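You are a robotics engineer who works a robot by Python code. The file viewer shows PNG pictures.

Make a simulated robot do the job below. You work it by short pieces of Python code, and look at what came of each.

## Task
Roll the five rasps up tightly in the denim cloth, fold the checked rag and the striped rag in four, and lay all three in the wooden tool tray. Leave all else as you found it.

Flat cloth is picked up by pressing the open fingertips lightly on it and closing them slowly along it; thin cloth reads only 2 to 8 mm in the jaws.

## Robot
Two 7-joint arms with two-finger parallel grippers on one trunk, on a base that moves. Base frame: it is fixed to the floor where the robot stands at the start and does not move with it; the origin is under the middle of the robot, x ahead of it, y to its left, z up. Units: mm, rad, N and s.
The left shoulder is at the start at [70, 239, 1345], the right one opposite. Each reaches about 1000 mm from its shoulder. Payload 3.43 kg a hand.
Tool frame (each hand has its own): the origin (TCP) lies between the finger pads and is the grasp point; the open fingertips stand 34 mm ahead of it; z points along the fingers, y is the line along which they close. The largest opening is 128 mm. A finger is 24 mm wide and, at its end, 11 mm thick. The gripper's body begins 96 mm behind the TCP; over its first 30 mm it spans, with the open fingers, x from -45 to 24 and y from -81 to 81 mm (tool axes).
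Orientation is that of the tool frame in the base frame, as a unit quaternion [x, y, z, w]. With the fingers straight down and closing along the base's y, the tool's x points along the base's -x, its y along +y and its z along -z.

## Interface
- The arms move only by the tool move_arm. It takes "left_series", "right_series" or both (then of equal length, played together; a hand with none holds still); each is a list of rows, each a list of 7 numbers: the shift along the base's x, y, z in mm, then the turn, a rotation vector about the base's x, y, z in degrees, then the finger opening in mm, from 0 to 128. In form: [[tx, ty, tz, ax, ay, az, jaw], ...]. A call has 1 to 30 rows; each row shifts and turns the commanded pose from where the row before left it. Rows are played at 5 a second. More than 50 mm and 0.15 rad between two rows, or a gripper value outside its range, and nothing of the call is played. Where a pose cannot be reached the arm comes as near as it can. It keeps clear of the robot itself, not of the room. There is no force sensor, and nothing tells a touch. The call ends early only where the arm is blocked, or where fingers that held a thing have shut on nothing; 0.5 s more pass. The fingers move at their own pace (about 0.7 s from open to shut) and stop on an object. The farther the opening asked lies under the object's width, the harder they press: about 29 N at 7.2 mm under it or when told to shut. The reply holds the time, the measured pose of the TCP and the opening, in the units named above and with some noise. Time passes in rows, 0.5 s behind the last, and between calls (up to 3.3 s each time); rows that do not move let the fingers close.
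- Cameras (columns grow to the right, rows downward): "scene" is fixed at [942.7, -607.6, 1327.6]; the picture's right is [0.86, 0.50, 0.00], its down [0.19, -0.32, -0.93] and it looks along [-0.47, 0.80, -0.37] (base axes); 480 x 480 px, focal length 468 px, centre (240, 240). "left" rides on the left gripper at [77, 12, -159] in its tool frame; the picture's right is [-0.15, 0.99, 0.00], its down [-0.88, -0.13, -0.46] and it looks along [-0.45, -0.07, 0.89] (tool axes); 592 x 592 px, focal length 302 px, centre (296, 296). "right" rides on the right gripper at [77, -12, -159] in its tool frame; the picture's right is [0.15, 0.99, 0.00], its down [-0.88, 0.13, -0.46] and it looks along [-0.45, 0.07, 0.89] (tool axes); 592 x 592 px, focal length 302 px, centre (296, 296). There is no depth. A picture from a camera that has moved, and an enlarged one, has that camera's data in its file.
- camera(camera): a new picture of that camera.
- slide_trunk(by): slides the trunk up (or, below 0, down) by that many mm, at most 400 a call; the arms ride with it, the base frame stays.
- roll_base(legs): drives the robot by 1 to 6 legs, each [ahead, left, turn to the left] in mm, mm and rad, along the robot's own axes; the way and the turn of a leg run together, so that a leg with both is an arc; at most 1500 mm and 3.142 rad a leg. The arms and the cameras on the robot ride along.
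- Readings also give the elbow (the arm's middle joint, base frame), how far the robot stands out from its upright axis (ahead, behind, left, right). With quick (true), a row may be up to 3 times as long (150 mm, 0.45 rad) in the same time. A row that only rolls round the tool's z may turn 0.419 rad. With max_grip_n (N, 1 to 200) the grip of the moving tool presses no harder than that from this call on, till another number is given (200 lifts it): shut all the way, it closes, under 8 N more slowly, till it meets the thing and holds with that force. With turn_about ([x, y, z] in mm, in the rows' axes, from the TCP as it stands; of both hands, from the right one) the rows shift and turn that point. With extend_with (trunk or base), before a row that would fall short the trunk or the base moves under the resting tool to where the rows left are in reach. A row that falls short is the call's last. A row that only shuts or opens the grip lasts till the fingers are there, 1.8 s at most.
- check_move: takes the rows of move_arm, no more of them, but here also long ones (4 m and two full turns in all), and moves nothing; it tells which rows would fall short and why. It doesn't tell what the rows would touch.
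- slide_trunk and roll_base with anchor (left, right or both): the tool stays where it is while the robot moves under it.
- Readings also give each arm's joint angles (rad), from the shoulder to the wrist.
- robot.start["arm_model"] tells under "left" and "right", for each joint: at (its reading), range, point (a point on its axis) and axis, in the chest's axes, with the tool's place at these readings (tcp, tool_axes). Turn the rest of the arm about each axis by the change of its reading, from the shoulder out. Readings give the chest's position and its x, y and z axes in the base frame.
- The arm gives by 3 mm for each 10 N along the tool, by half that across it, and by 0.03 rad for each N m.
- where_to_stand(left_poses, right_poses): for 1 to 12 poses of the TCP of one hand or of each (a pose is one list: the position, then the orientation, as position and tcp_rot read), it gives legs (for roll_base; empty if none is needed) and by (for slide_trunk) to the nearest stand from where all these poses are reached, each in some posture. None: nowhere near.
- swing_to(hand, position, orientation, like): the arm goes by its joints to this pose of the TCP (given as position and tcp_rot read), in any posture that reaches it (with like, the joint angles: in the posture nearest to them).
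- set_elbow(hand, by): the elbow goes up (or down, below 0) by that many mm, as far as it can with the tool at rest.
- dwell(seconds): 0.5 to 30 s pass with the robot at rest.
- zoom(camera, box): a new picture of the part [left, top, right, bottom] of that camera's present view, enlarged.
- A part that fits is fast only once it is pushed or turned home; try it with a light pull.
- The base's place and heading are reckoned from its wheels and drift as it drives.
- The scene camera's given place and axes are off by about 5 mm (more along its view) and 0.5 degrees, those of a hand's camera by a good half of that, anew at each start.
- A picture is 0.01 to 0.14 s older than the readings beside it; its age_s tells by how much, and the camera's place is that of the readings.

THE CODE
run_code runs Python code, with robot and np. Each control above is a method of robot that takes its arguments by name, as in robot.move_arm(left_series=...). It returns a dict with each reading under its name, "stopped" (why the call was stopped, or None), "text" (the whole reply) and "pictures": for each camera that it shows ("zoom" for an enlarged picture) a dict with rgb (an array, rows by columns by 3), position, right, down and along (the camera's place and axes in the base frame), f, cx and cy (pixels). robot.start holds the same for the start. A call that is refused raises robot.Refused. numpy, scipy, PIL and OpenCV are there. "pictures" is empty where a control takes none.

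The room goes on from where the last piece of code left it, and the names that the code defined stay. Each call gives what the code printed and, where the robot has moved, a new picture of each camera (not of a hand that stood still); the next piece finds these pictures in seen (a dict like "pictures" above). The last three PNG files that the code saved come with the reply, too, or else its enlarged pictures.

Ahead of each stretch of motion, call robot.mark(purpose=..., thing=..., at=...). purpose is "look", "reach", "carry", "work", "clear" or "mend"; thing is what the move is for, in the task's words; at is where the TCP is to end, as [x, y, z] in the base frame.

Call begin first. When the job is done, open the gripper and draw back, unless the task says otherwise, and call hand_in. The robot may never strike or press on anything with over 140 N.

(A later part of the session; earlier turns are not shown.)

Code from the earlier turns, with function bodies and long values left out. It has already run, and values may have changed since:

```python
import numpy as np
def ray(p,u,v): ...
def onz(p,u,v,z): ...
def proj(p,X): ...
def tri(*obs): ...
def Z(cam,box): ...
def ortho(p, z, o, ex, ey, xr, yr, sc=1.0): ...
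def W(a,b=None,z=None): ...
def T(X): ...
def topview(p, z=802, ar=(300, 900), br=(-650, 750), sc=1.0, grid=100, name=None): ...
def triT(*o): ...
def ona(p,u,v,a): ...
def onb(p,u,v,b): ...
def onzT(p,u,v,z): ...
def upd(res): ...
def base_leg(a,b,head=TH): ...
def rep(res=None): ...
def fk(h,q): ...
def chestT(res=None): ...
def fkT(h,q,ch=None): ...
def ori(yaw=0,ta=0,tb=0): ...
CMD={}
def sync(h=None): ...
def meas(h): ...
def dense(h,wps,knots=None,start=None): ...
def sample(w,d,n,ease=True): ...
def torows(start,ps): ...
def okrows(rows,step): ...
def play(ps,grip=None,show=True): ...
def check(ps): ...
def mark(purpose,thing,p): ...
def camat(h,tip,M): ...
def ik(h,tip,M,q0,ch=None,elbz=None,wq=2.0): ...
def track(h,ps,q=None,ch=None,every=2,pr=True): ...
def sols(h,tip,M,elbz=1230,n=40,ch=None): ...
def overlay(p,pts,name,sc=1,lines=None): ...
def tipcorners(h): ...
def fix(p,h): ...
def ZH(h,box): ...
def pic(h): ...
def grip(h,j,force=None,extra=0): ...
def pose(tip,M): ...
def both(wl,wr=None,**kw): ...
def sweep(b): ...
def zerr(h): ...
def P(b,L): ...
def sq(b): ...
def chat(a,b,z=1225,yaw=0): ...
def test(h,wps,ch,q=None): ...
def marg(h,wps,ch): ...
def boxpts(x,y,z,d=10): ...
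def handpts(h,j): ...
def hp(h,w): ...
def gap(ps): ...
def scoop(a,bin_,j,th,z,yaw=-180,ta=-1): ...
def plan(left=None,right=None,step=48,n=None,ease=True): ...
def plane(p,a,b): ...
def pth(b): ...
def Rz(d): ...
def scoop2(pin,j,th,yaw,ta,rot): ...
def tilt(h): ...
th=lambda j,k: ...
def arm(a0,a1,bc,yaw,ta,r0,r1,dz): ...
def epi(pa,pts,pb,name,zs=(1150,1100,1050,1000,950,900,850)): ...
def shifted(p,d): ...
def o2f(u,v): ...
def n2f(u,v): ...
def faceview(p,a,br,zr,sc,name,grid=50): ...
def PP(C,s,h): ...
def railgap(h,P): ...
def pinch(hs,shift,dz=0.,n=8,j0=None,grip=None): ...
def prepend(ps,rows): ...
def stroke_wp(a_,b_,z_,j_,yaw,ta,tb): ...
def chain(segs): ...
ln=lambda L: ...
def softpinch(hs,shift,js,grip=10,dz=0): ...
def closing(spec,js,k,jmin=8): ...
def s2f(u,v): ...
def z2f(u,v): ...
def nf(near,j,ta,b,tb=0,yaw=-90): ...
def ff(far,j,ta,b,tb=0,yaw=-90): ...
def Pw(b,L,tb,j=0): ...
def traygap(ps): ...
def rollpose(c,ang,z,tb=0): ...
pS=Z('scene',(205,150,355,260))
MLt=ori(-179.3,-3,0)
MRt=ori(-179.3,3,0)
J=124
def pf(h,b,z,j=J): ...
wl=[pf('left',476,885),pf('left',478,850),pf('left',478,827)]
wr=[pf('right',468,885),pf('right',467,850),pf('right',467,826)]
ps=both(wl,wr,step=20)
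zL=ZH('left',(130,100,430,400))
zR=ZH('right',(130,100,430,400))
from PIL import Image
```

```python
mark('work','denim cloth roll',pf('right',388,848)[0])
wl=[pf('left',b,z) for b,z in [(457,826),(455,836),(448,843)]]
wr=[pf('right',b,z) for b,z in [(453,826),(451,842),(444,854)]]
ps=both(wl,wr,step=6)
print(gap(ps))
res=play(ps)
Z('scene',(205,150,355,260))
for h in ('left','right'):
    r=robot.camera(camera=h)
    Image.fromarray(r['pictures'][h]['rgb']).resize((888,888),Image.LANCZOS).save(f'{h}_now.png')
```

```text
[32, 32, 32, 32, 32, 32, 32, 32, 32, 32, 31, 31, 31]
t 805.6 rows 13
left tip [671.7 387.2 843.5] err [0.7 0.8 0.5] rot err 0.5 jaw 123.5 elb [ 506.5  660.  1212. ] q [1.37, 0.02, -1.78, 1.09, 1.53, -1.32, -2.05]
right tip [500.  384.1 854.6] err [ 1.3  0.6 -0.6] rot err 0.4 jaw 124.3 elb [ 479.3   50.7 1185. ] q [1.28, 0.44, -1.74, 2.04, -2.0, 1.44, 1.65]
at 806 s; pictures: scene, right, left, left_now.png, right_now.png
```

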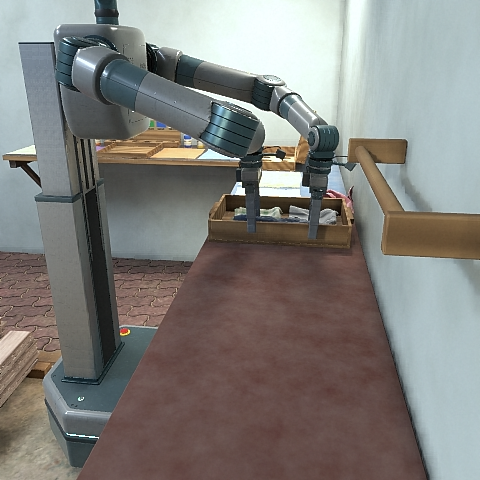

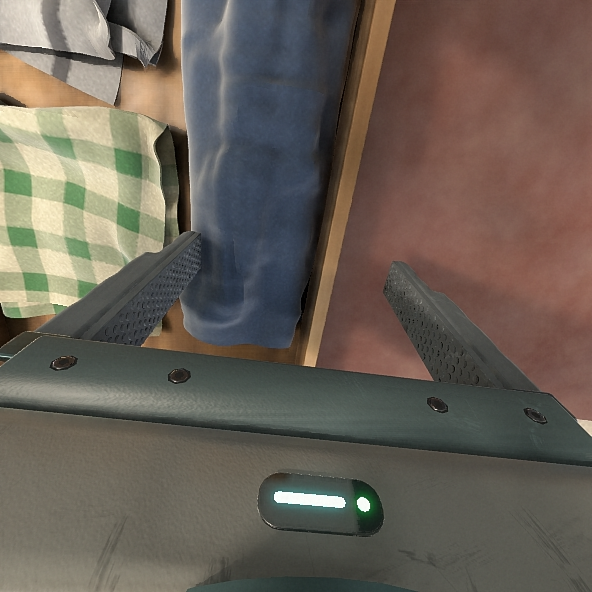

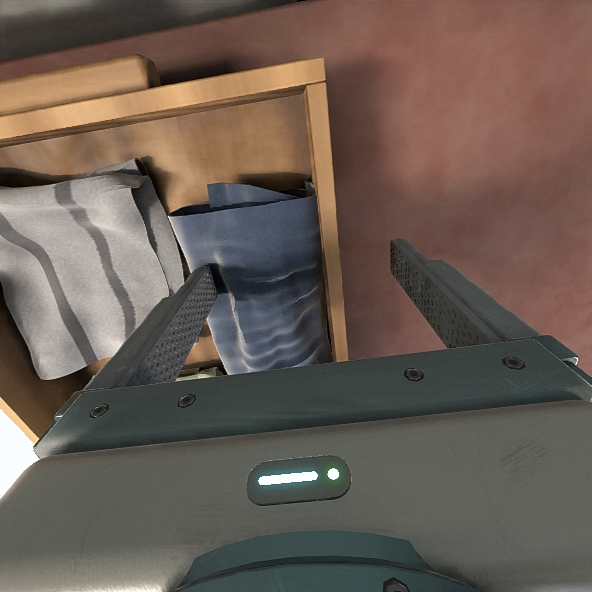

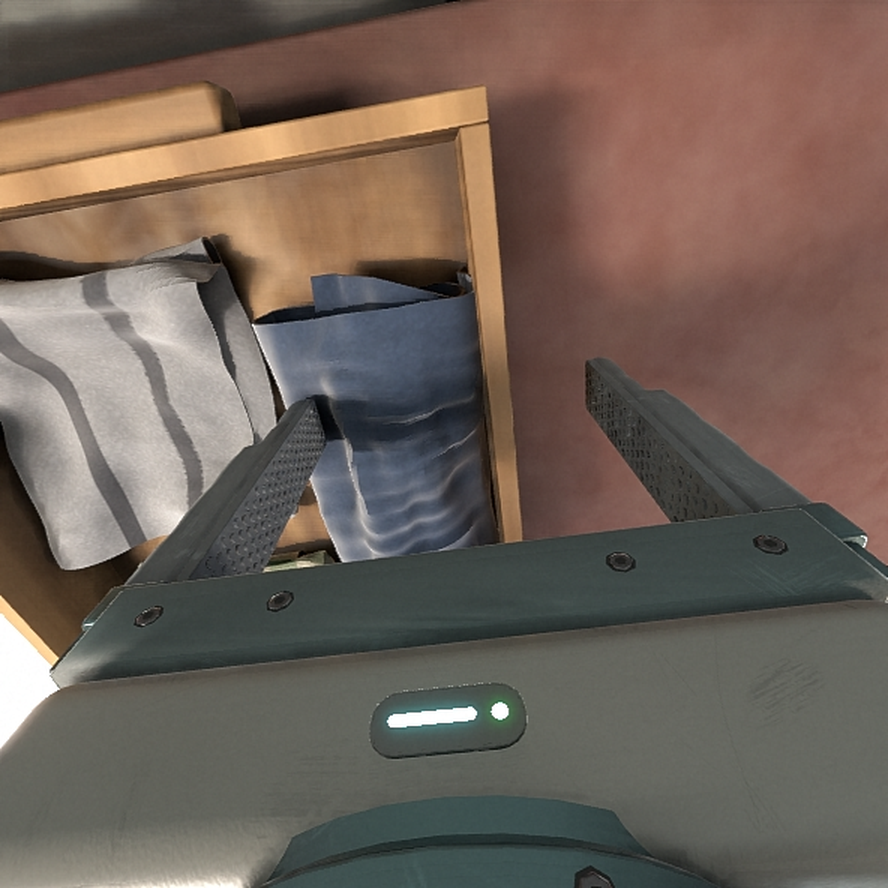

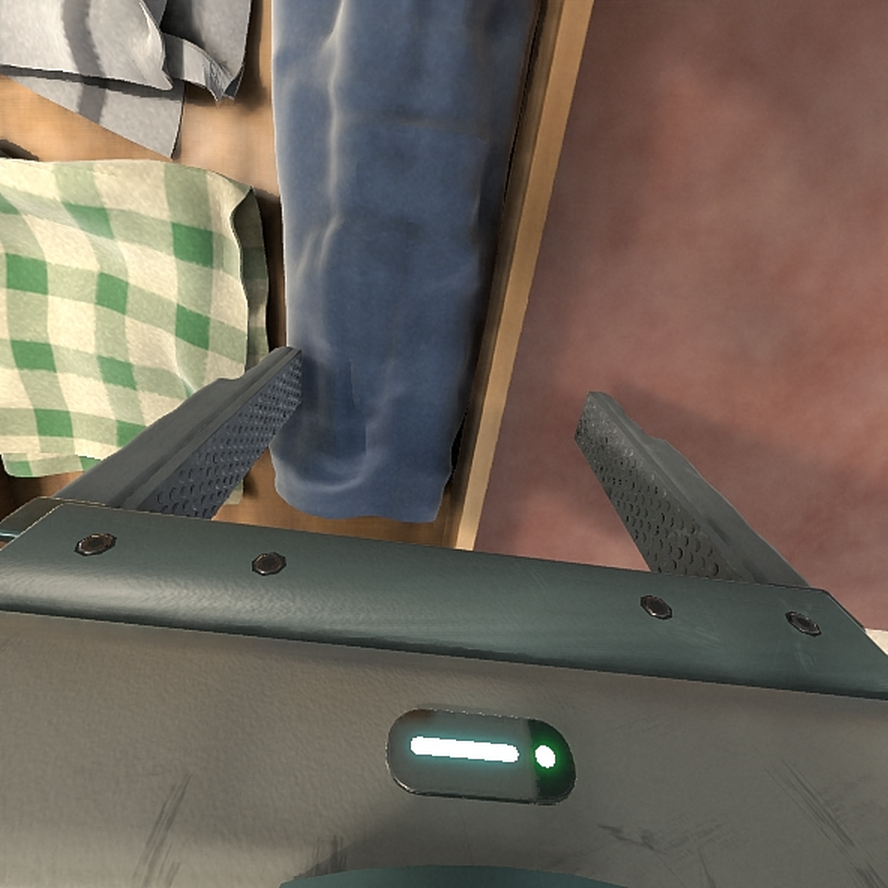

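```python
wl=[pf('left',b,z) for b,z in [(432,844.5),(415,844.5)]]
wr=[pf('right',b,z) for b,z in [(432,858.5),(415,859)]]
ps=both(wl,wr,step=6)
print(gap(ps))
res=play(ps)
for h in ('left','right'):
    r=robot.camera(camera=h)
    Image.fromarray(r['pictures'][h]['rgb']).resize((888,888),Image.LANCZOS).save(f'{h}_now.png')
```

```text
[31, 31, 31, 31, 32, 32, 32, 32]
t 807.8 rows 8
left tip [671.9 353.8 845.3] err [0.9 0.4 0.8] rot err 0.5 jaw 123.5 elb [ 503.6  624.4 1214. ] q [1.37, -0.06, -1.79, 1.0, 1.56, -1.32, -2.06]
right tip [499.9 354.8 859.8] err [ 1.2  0.3 -0.4] rot err 0.4 jaw 124.3 elb [ 468.3   21.7 1191. ] q [1.28, 0.52, -1.74, 2.08, -2.0, 1.43, 1.62]
at 808 s; pictures: scene, right, left, left_now.png, right_now.png
```

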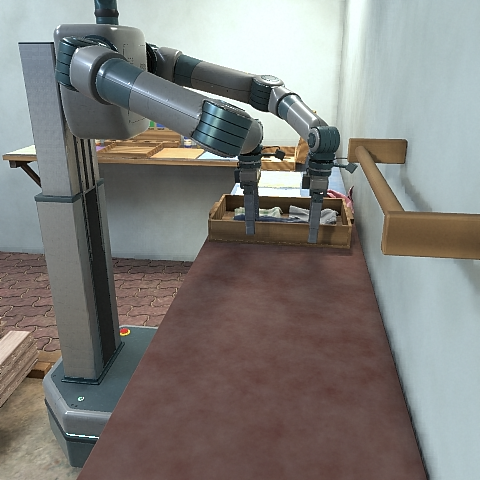

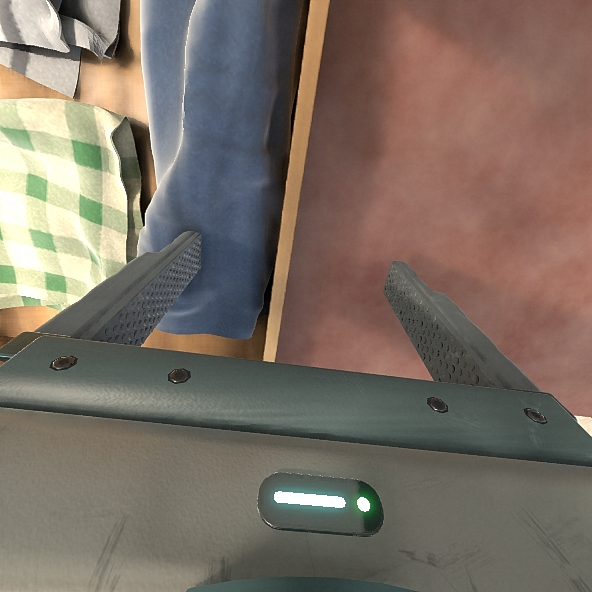

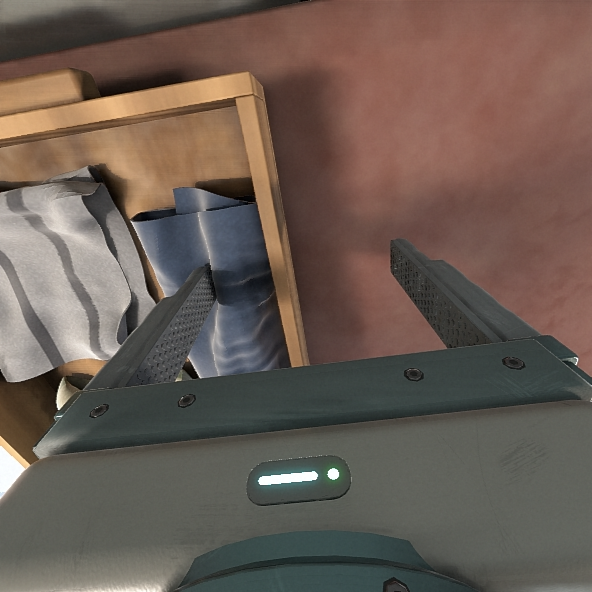

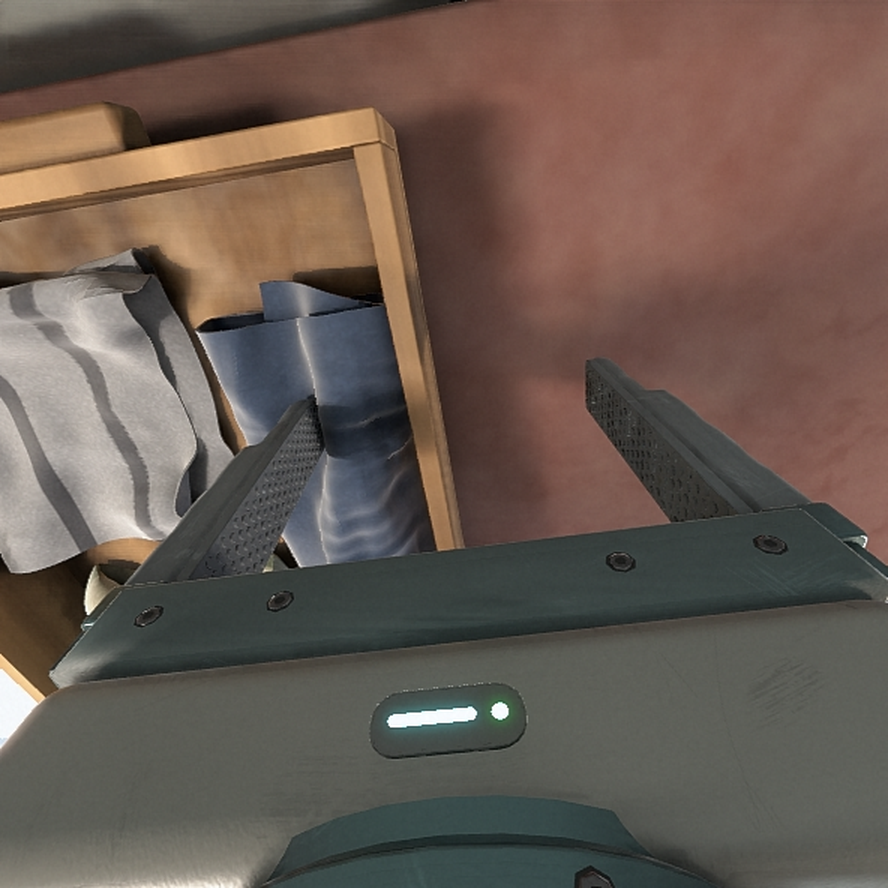

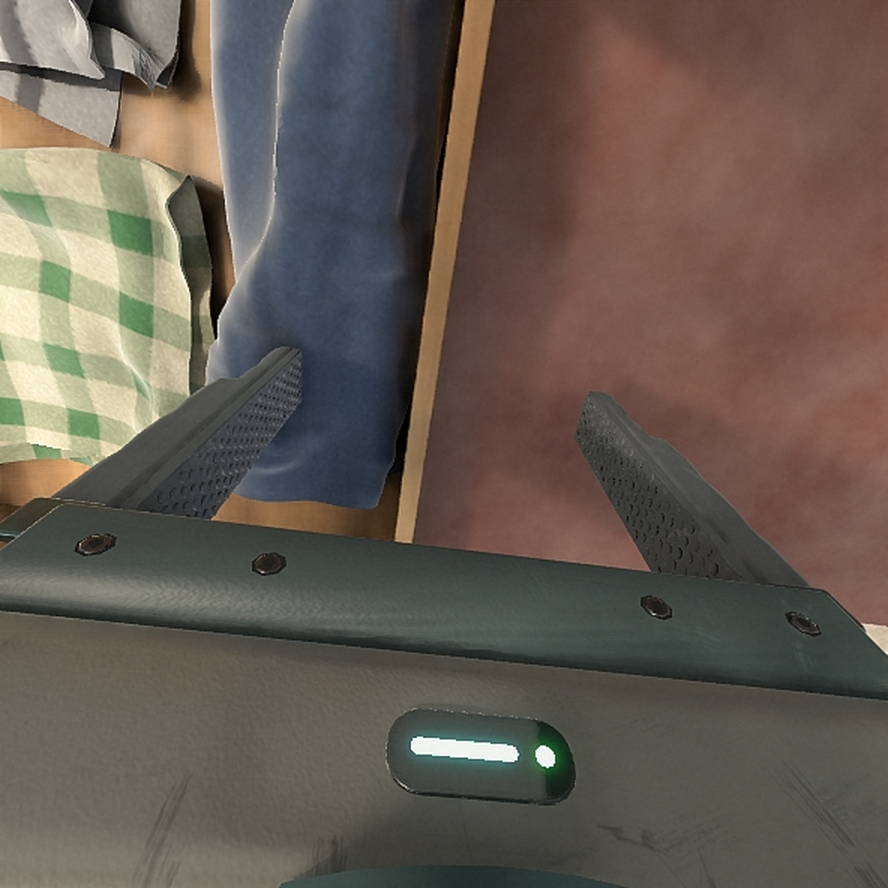

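```python
wl=[pf('left',b,z) for b,z in [(400,843.5),(391,841),(388,836)]]
wr=[pf('right',b,z) for b,z in [(400,857),(391,852),(387,846)]]
ps=both(wl,wr,step=6)
print(gap(ps))
res=play(ps)
for h in ('left','right'):
    r=robot.camera(camera=h)
    Image.fromarray(r['pictures'][h]['rgb']).resize((888,888),Image.LANCZOS).save(f'{h}_now.png')
Z('scene',(205,150,355,260))
```

```text
[32, 32, 31, 31, 31, 31, 31, 31]
t 809.9 rows 8
left tip [671.4 326.9 836.2] err [0.4 0.5 0.2] rot err 0.5 jaw 123.9 elb [ 495.9  592.9 1204. ] q [1.34, -0.14, -1.78, 0.9, 1.55, -1.32, -2.09]
right tip [499.9 327.2 847.1] err [ 1.2  0.7 -0.1] rot err 0.4 jaw 124.3 elb [ 456.1   -2.5 1190. ] q [1.27, 0.58, -1.76, 2.09, -2.02, 1.39, 1.58]
at 810 s; pictures: scene, right, left, left_now.png, right_now.png
```

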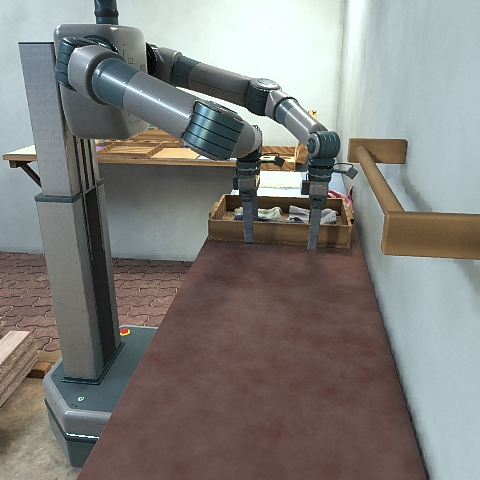

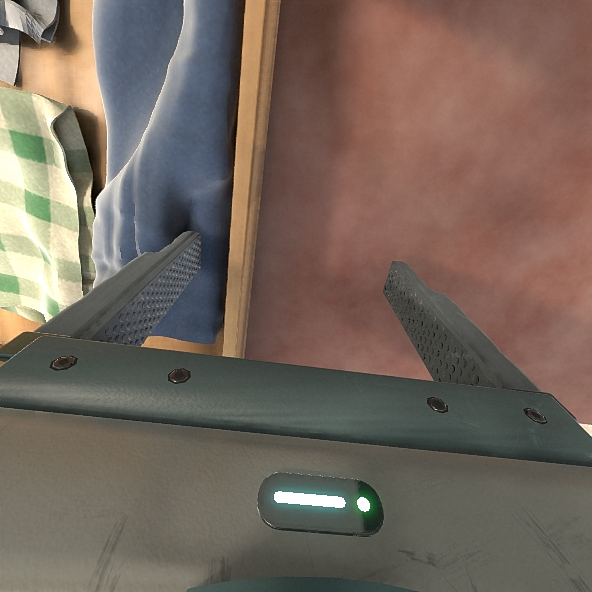

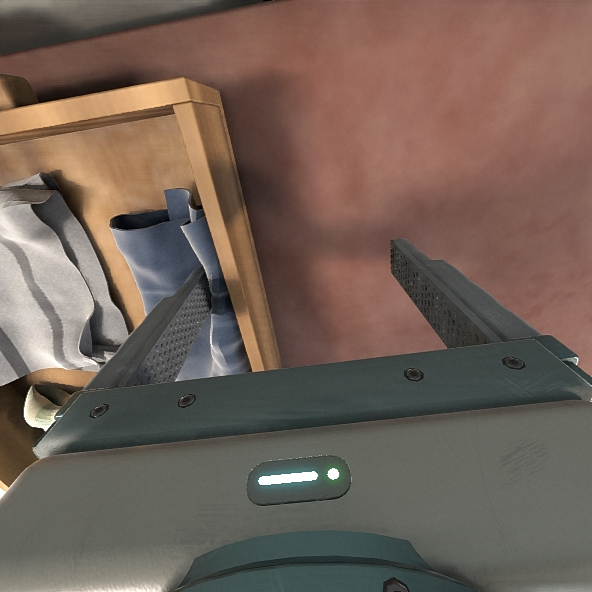

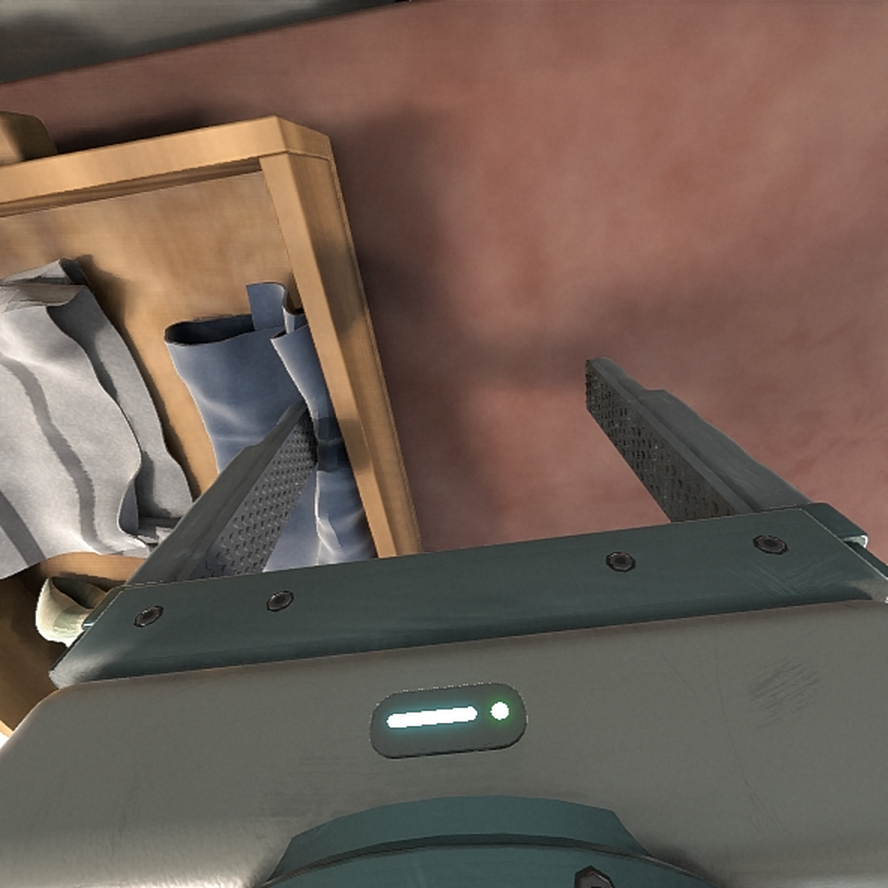

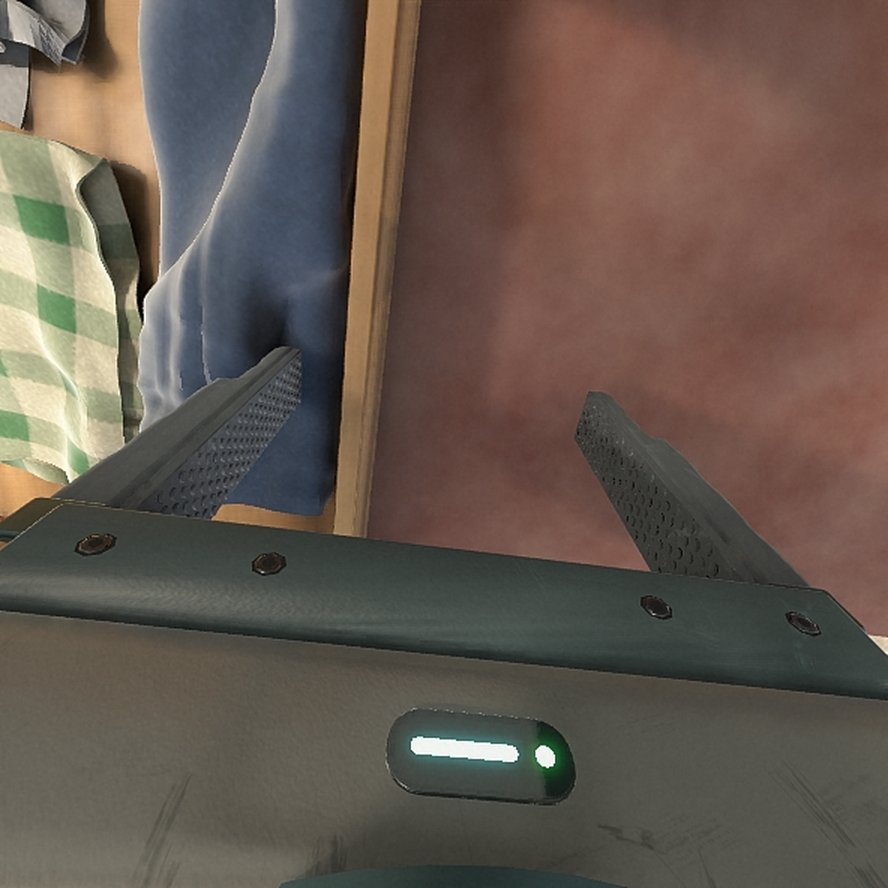

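```python
wl=[pf('left',b,z) for b,z in [(385,826)]]
wr=[pf('right',b,z) for b,z in [(383,835)]]
ps=both(wl,wr,step=4)
print(gap(ps))
res=play(ps)
for h in ('left','right'):
    r=robot.camera(camera=h)
    Image.fromarray(r['pictures'][h]['rgb']).resize((888,888),Image.LANCZOS).save(f'{h}_now.png')
```

```text
[31, 31, 31, 31]
t 811.0 rows 4
left tip [672.1 325.6 831.1] err [1.1 2.2 5.1] rot err 1.4 jaw 124.3 elb [ 492.3  581.5 1201. ] q [1.33, -0.17, -1.79, 0.85, 1.54, -1.33, -2.09]
right tip [499.5 323.9 836.6] err [0.8 1.4 0.4] rot err 0.5 jaw 124.3 elb [ 451.8   -5.  1184. ] q [1.26, 0.58, -1.77, 2.08, -2.05, 1.38, 1.57]
at 811 s; pictures: scene, right, left, left_now.png, right_now.png
```

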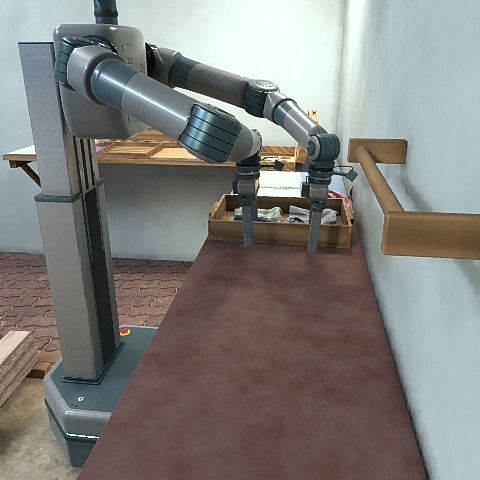

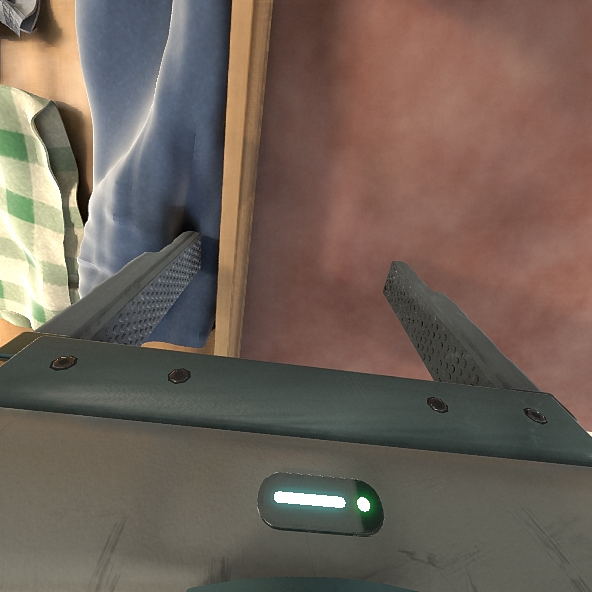

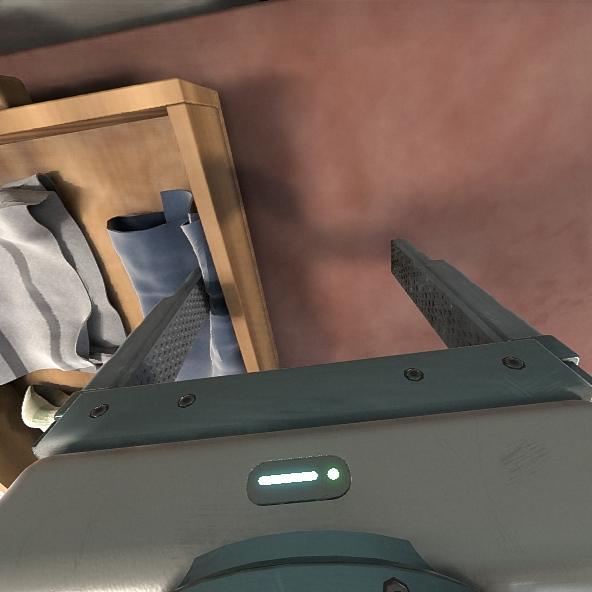

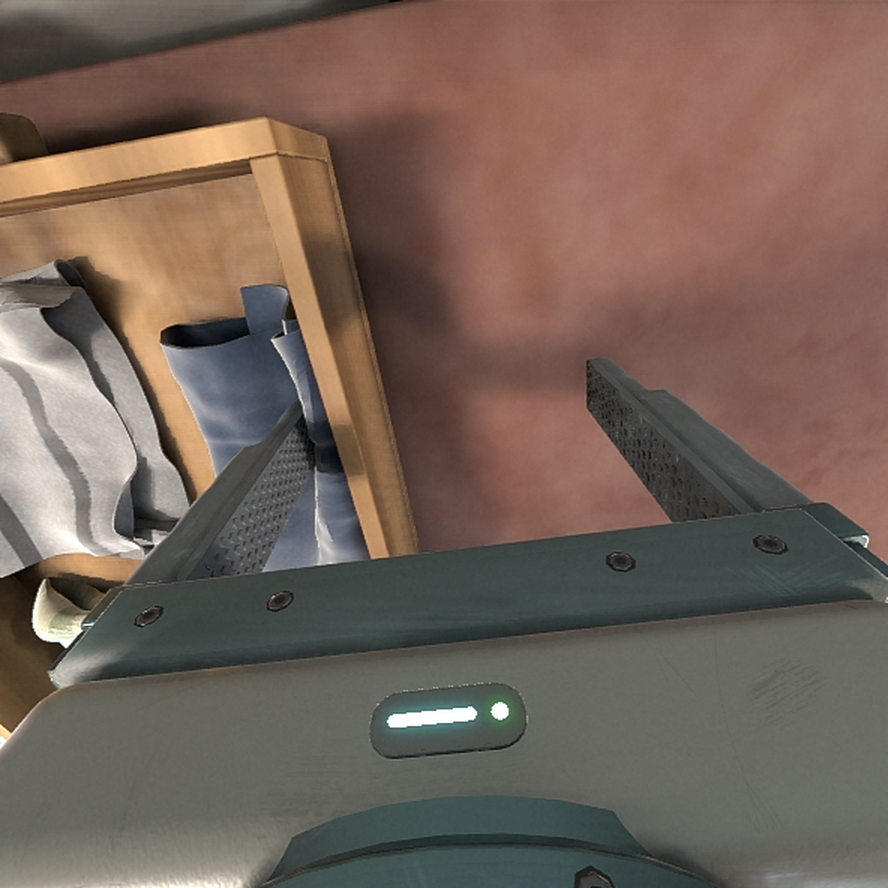

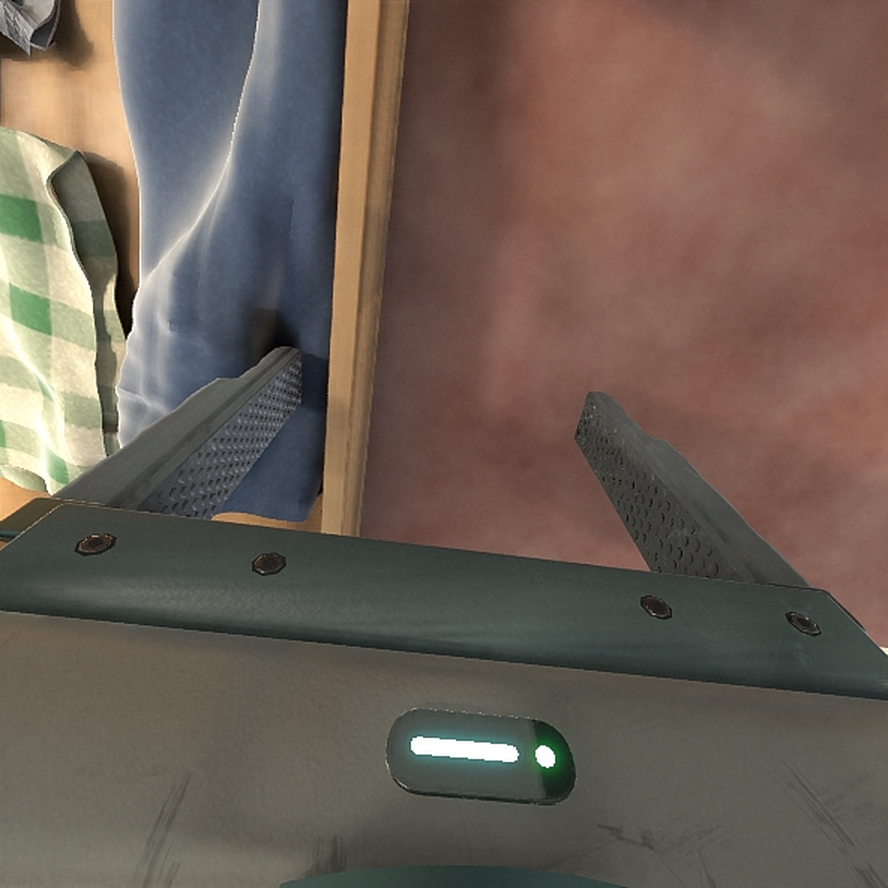

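```python
mark('clear','denim cloth roll',pf('right',450,950)[0])
wl=[pf('left',b,z) for b,z in [(389,838),(394,858),(405,885),(450,950)]]
wr=[pf('right',b,z) for b,z in [(385,846),(390,866),(402,890),(450,950)]]
ps=both(wl,wr,step=12)
print(gap(ps))
res=play(ps)
for h in ('left','right'):
    r=robot.camera(camera=h)
    Image.fromarray(r['pictures'][h]['rgb']).resize((888,888),Image.LANCZOS).save(f'{h}_now.png')
Z('scene',(205,150,355,260))
```

```text
[31, 31, 31, 31, 32, 32, 32, 32, 32, 32, 32, 32, 32, 32]
t 814.4 rows 14
left tip [672.4 388.7 950.3] err [1.4 0.3 0.3] rot err 0.2 jaw 123.5 elb [ 517.2  680.5 1279. ] q [1.52, 0.06, -1.73, 1.23, 1.63, -1.42, -1.98]
right tip [500.  390.3 950.6] err [ 1.3  0.8 -0.6] rot err 0.4 jaw 124.3 elb [ 494.    52.2 1243. ] q [1.42, 0.44, -1.64, 2.12, -1.81, 1.53, 1.69]
at 814 s; pictures: scene, right, left, left_now.png, right_now.png
```

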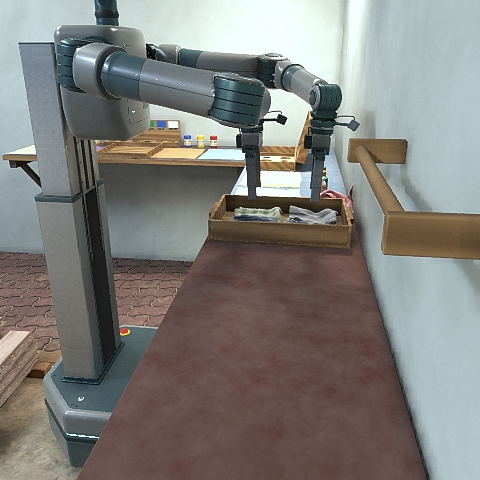

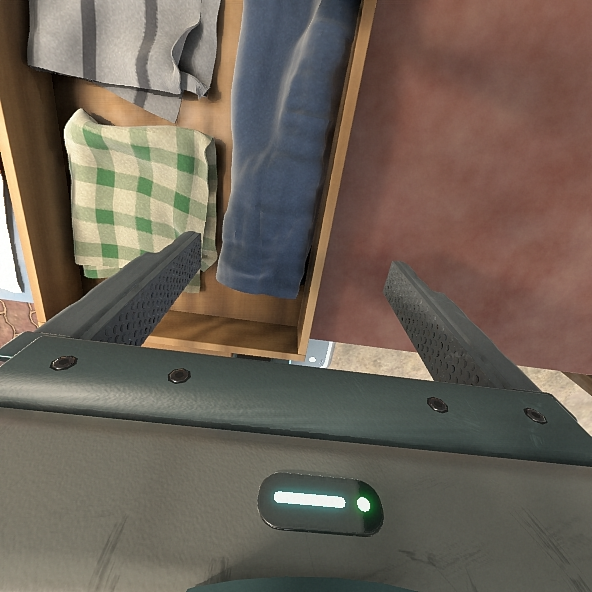

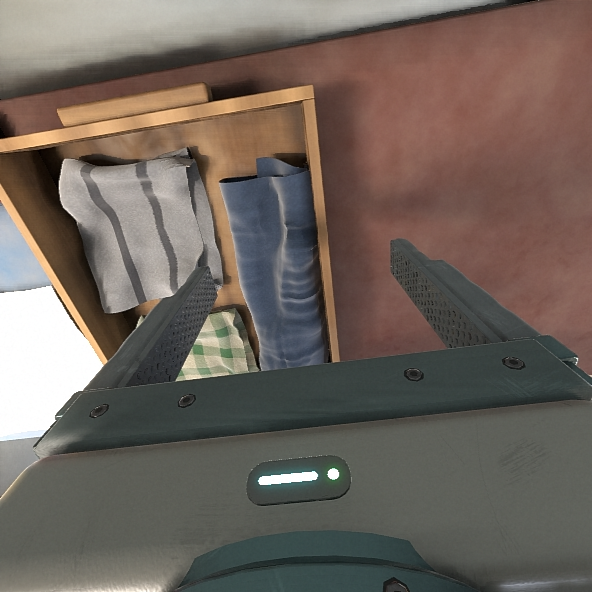

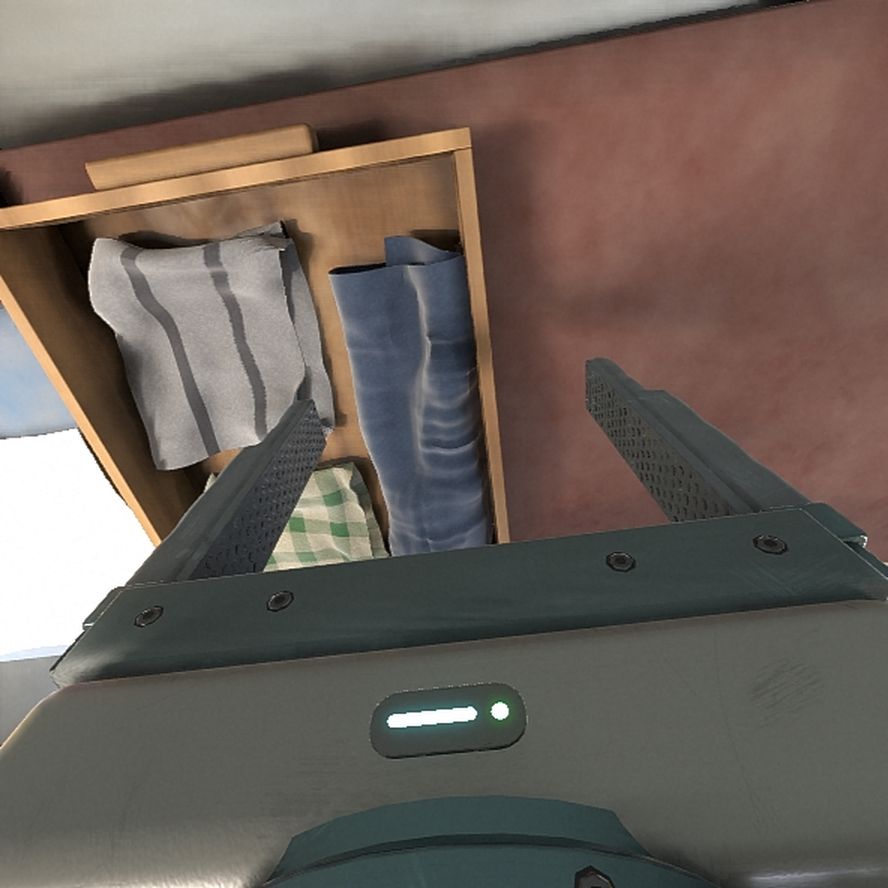

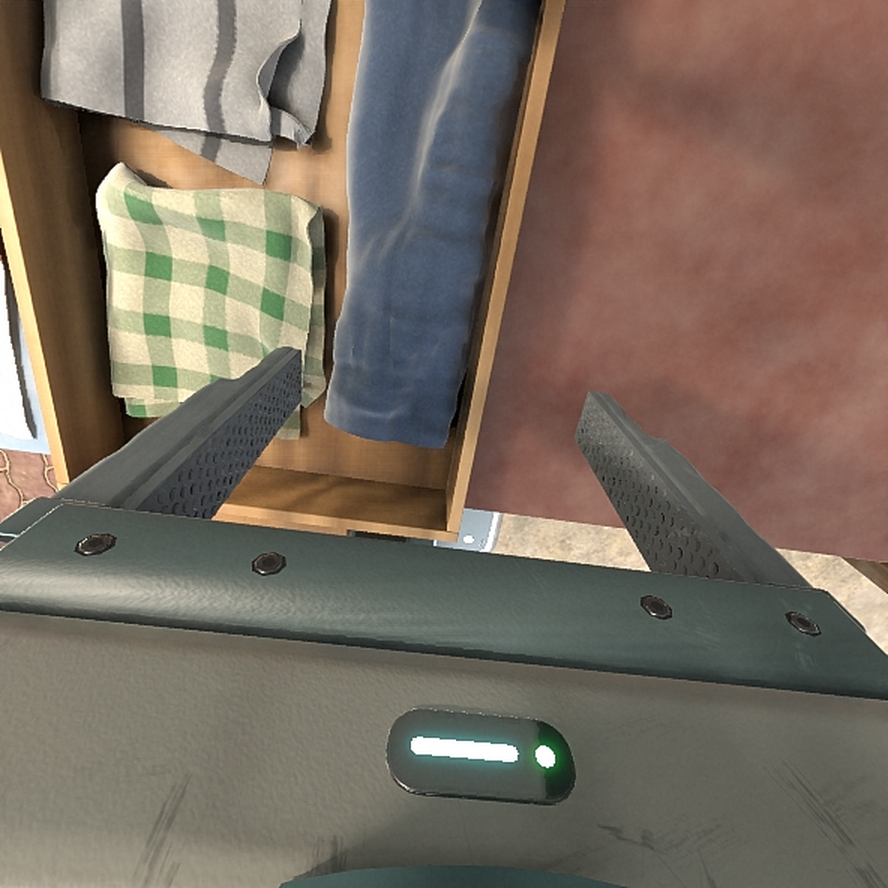

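```python
pl=pic('left'); pr=pic('right')
topview(pl,835,(520,800),(350,660),3,20,'tl.png')
topview(pr,835,(360,660),(350,660),3,20,'tr.png')
p=Z('scene',(205,170,355,260)); Image.fromarray(p['rgb']).resize((960,int(960*p['rgb'].shape[0]/p['rgb'].shape[1])),Image.LANCZOS).save('sc.png')
```

```text
at 814 s; pictures: tl.png, tr.png, sc.png
```

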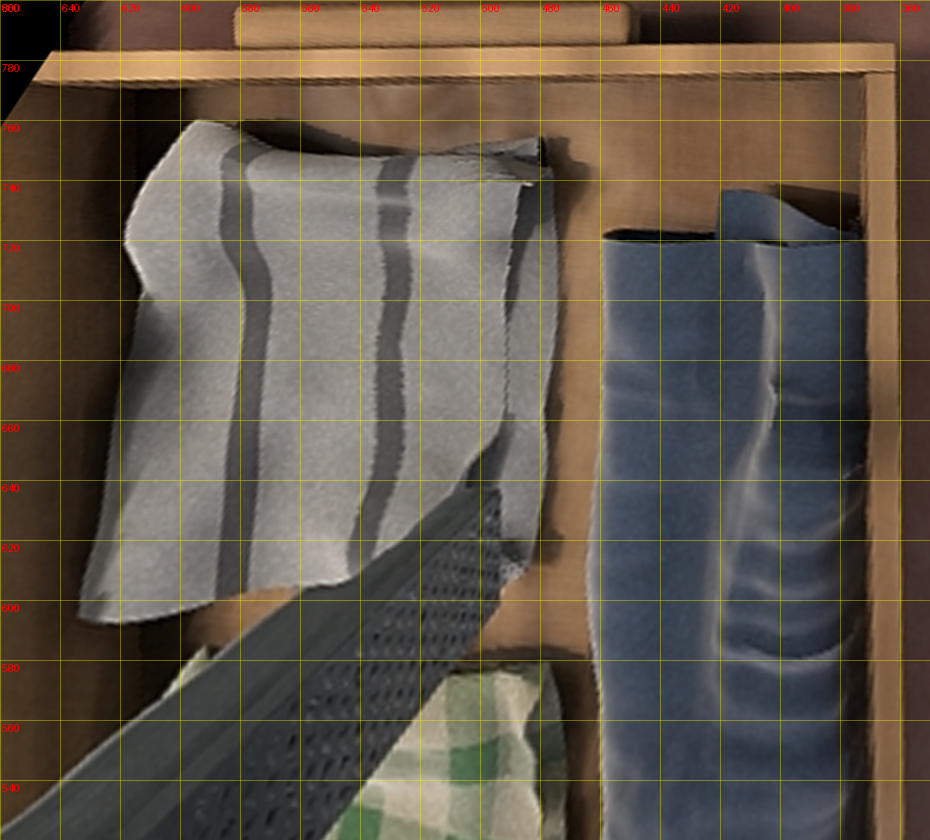

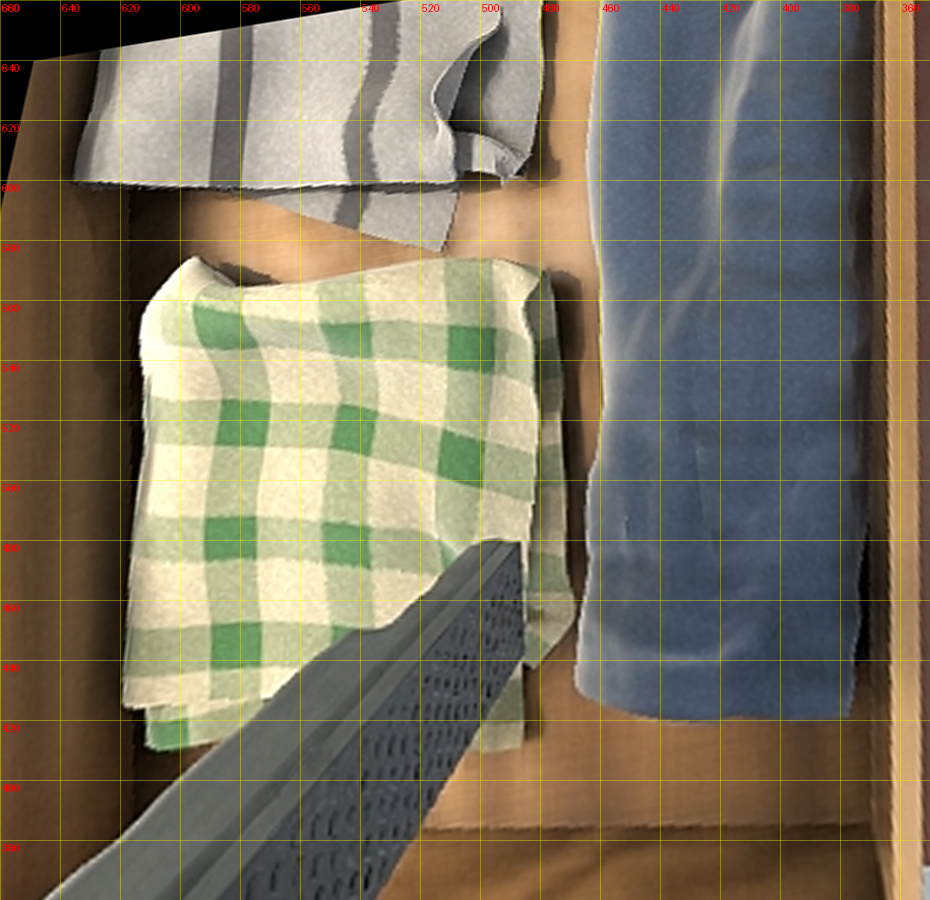

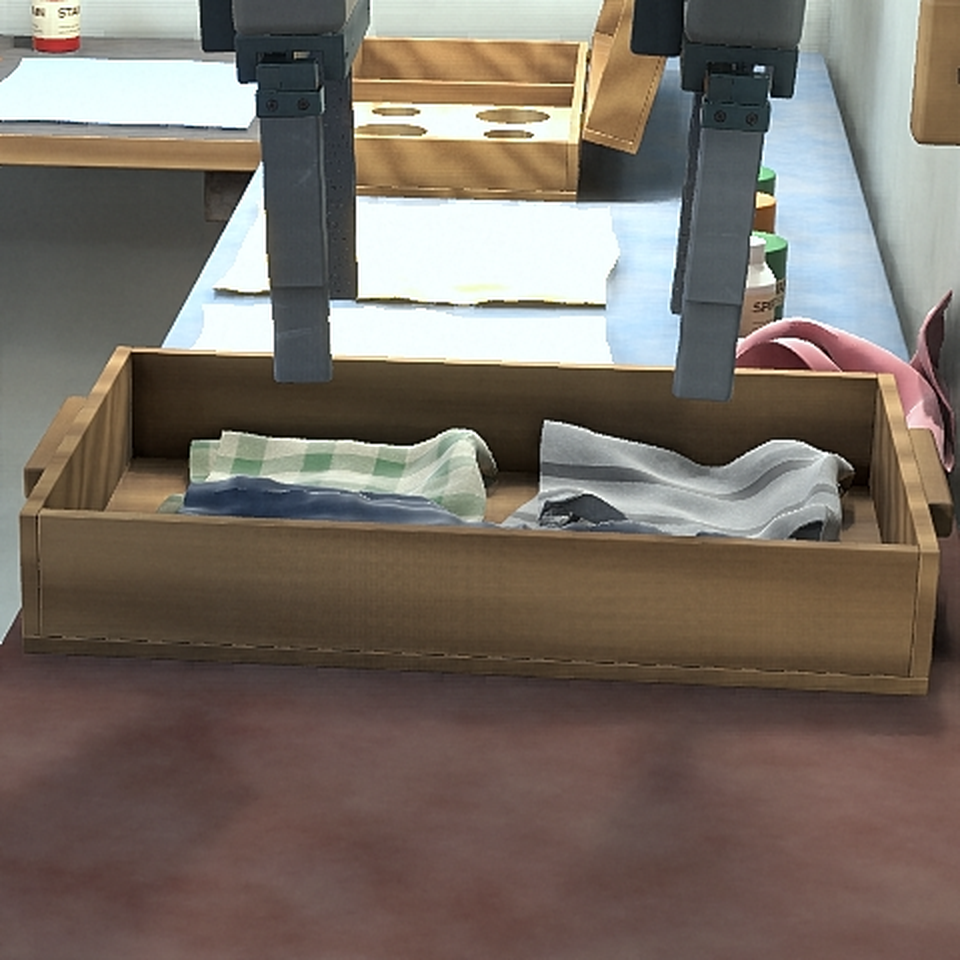

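```python
pL=np.array([560.,420,1020]); pR=np.array([390.,330,1020])
mark('clear','wooden tool tray',pR)
ps=both([(pL,MLt,124)],[(pR,MRt,124)],step=20)
print(gap(ps)); print(check(ps))
```

```text
[32, 32, 32, 32, 32, 32, 34, 38, 41, 43]
10 rows: every row is in reach
None
at 814 s; pictures: scene
```

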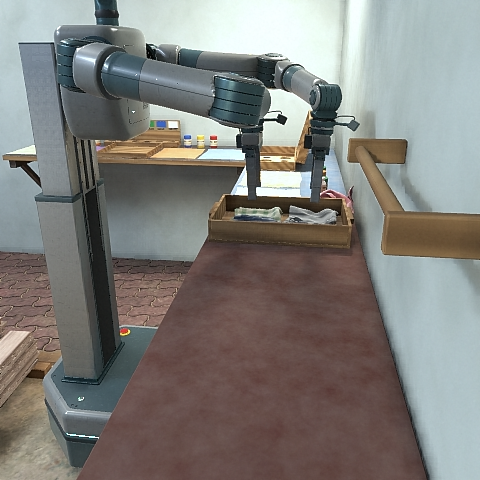

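```python
res=play(ps)
pl=pic('left')
topview(pl,835,(350,800),(340,670),2.2,50,'tl.png')
p=Z('scene',(190,130,380,260)); Image.fromarray(p['rgb']).resize((960,int(960*p['rgb'].shape[0]/p['rgb'].shape[1])),Image.LANCZOS).save('sc.png')
Image.fromarray(robot.start['pictures']['scene']['rgb']).resize((960,960),Image.LANCZOS).save('start.png')
```

```text
t 816.9 rows 10
left tip [ 561.4  421.1 1020.7] err [1.4 0.7 0.7] rot err 0.1 jaw 123.5 elb [ 510.8  753.6 1327. ] q [1.62, 0.24, -1.68, 1.74, 1.65, -1.47, -1.65]
right tip [ 391.6  332.  1021.1] err [ 1.9  0.5 -0.1] rot err 0.3 jaw 124.3 elb [ 480.2   11.3 1286. ] q [1.51, 0.55, -1.57, 2.52, -1.68, 1.61, 1.97]
at 817 s; pictures: scene, right, left, tl.png, sc.png, start.png
```

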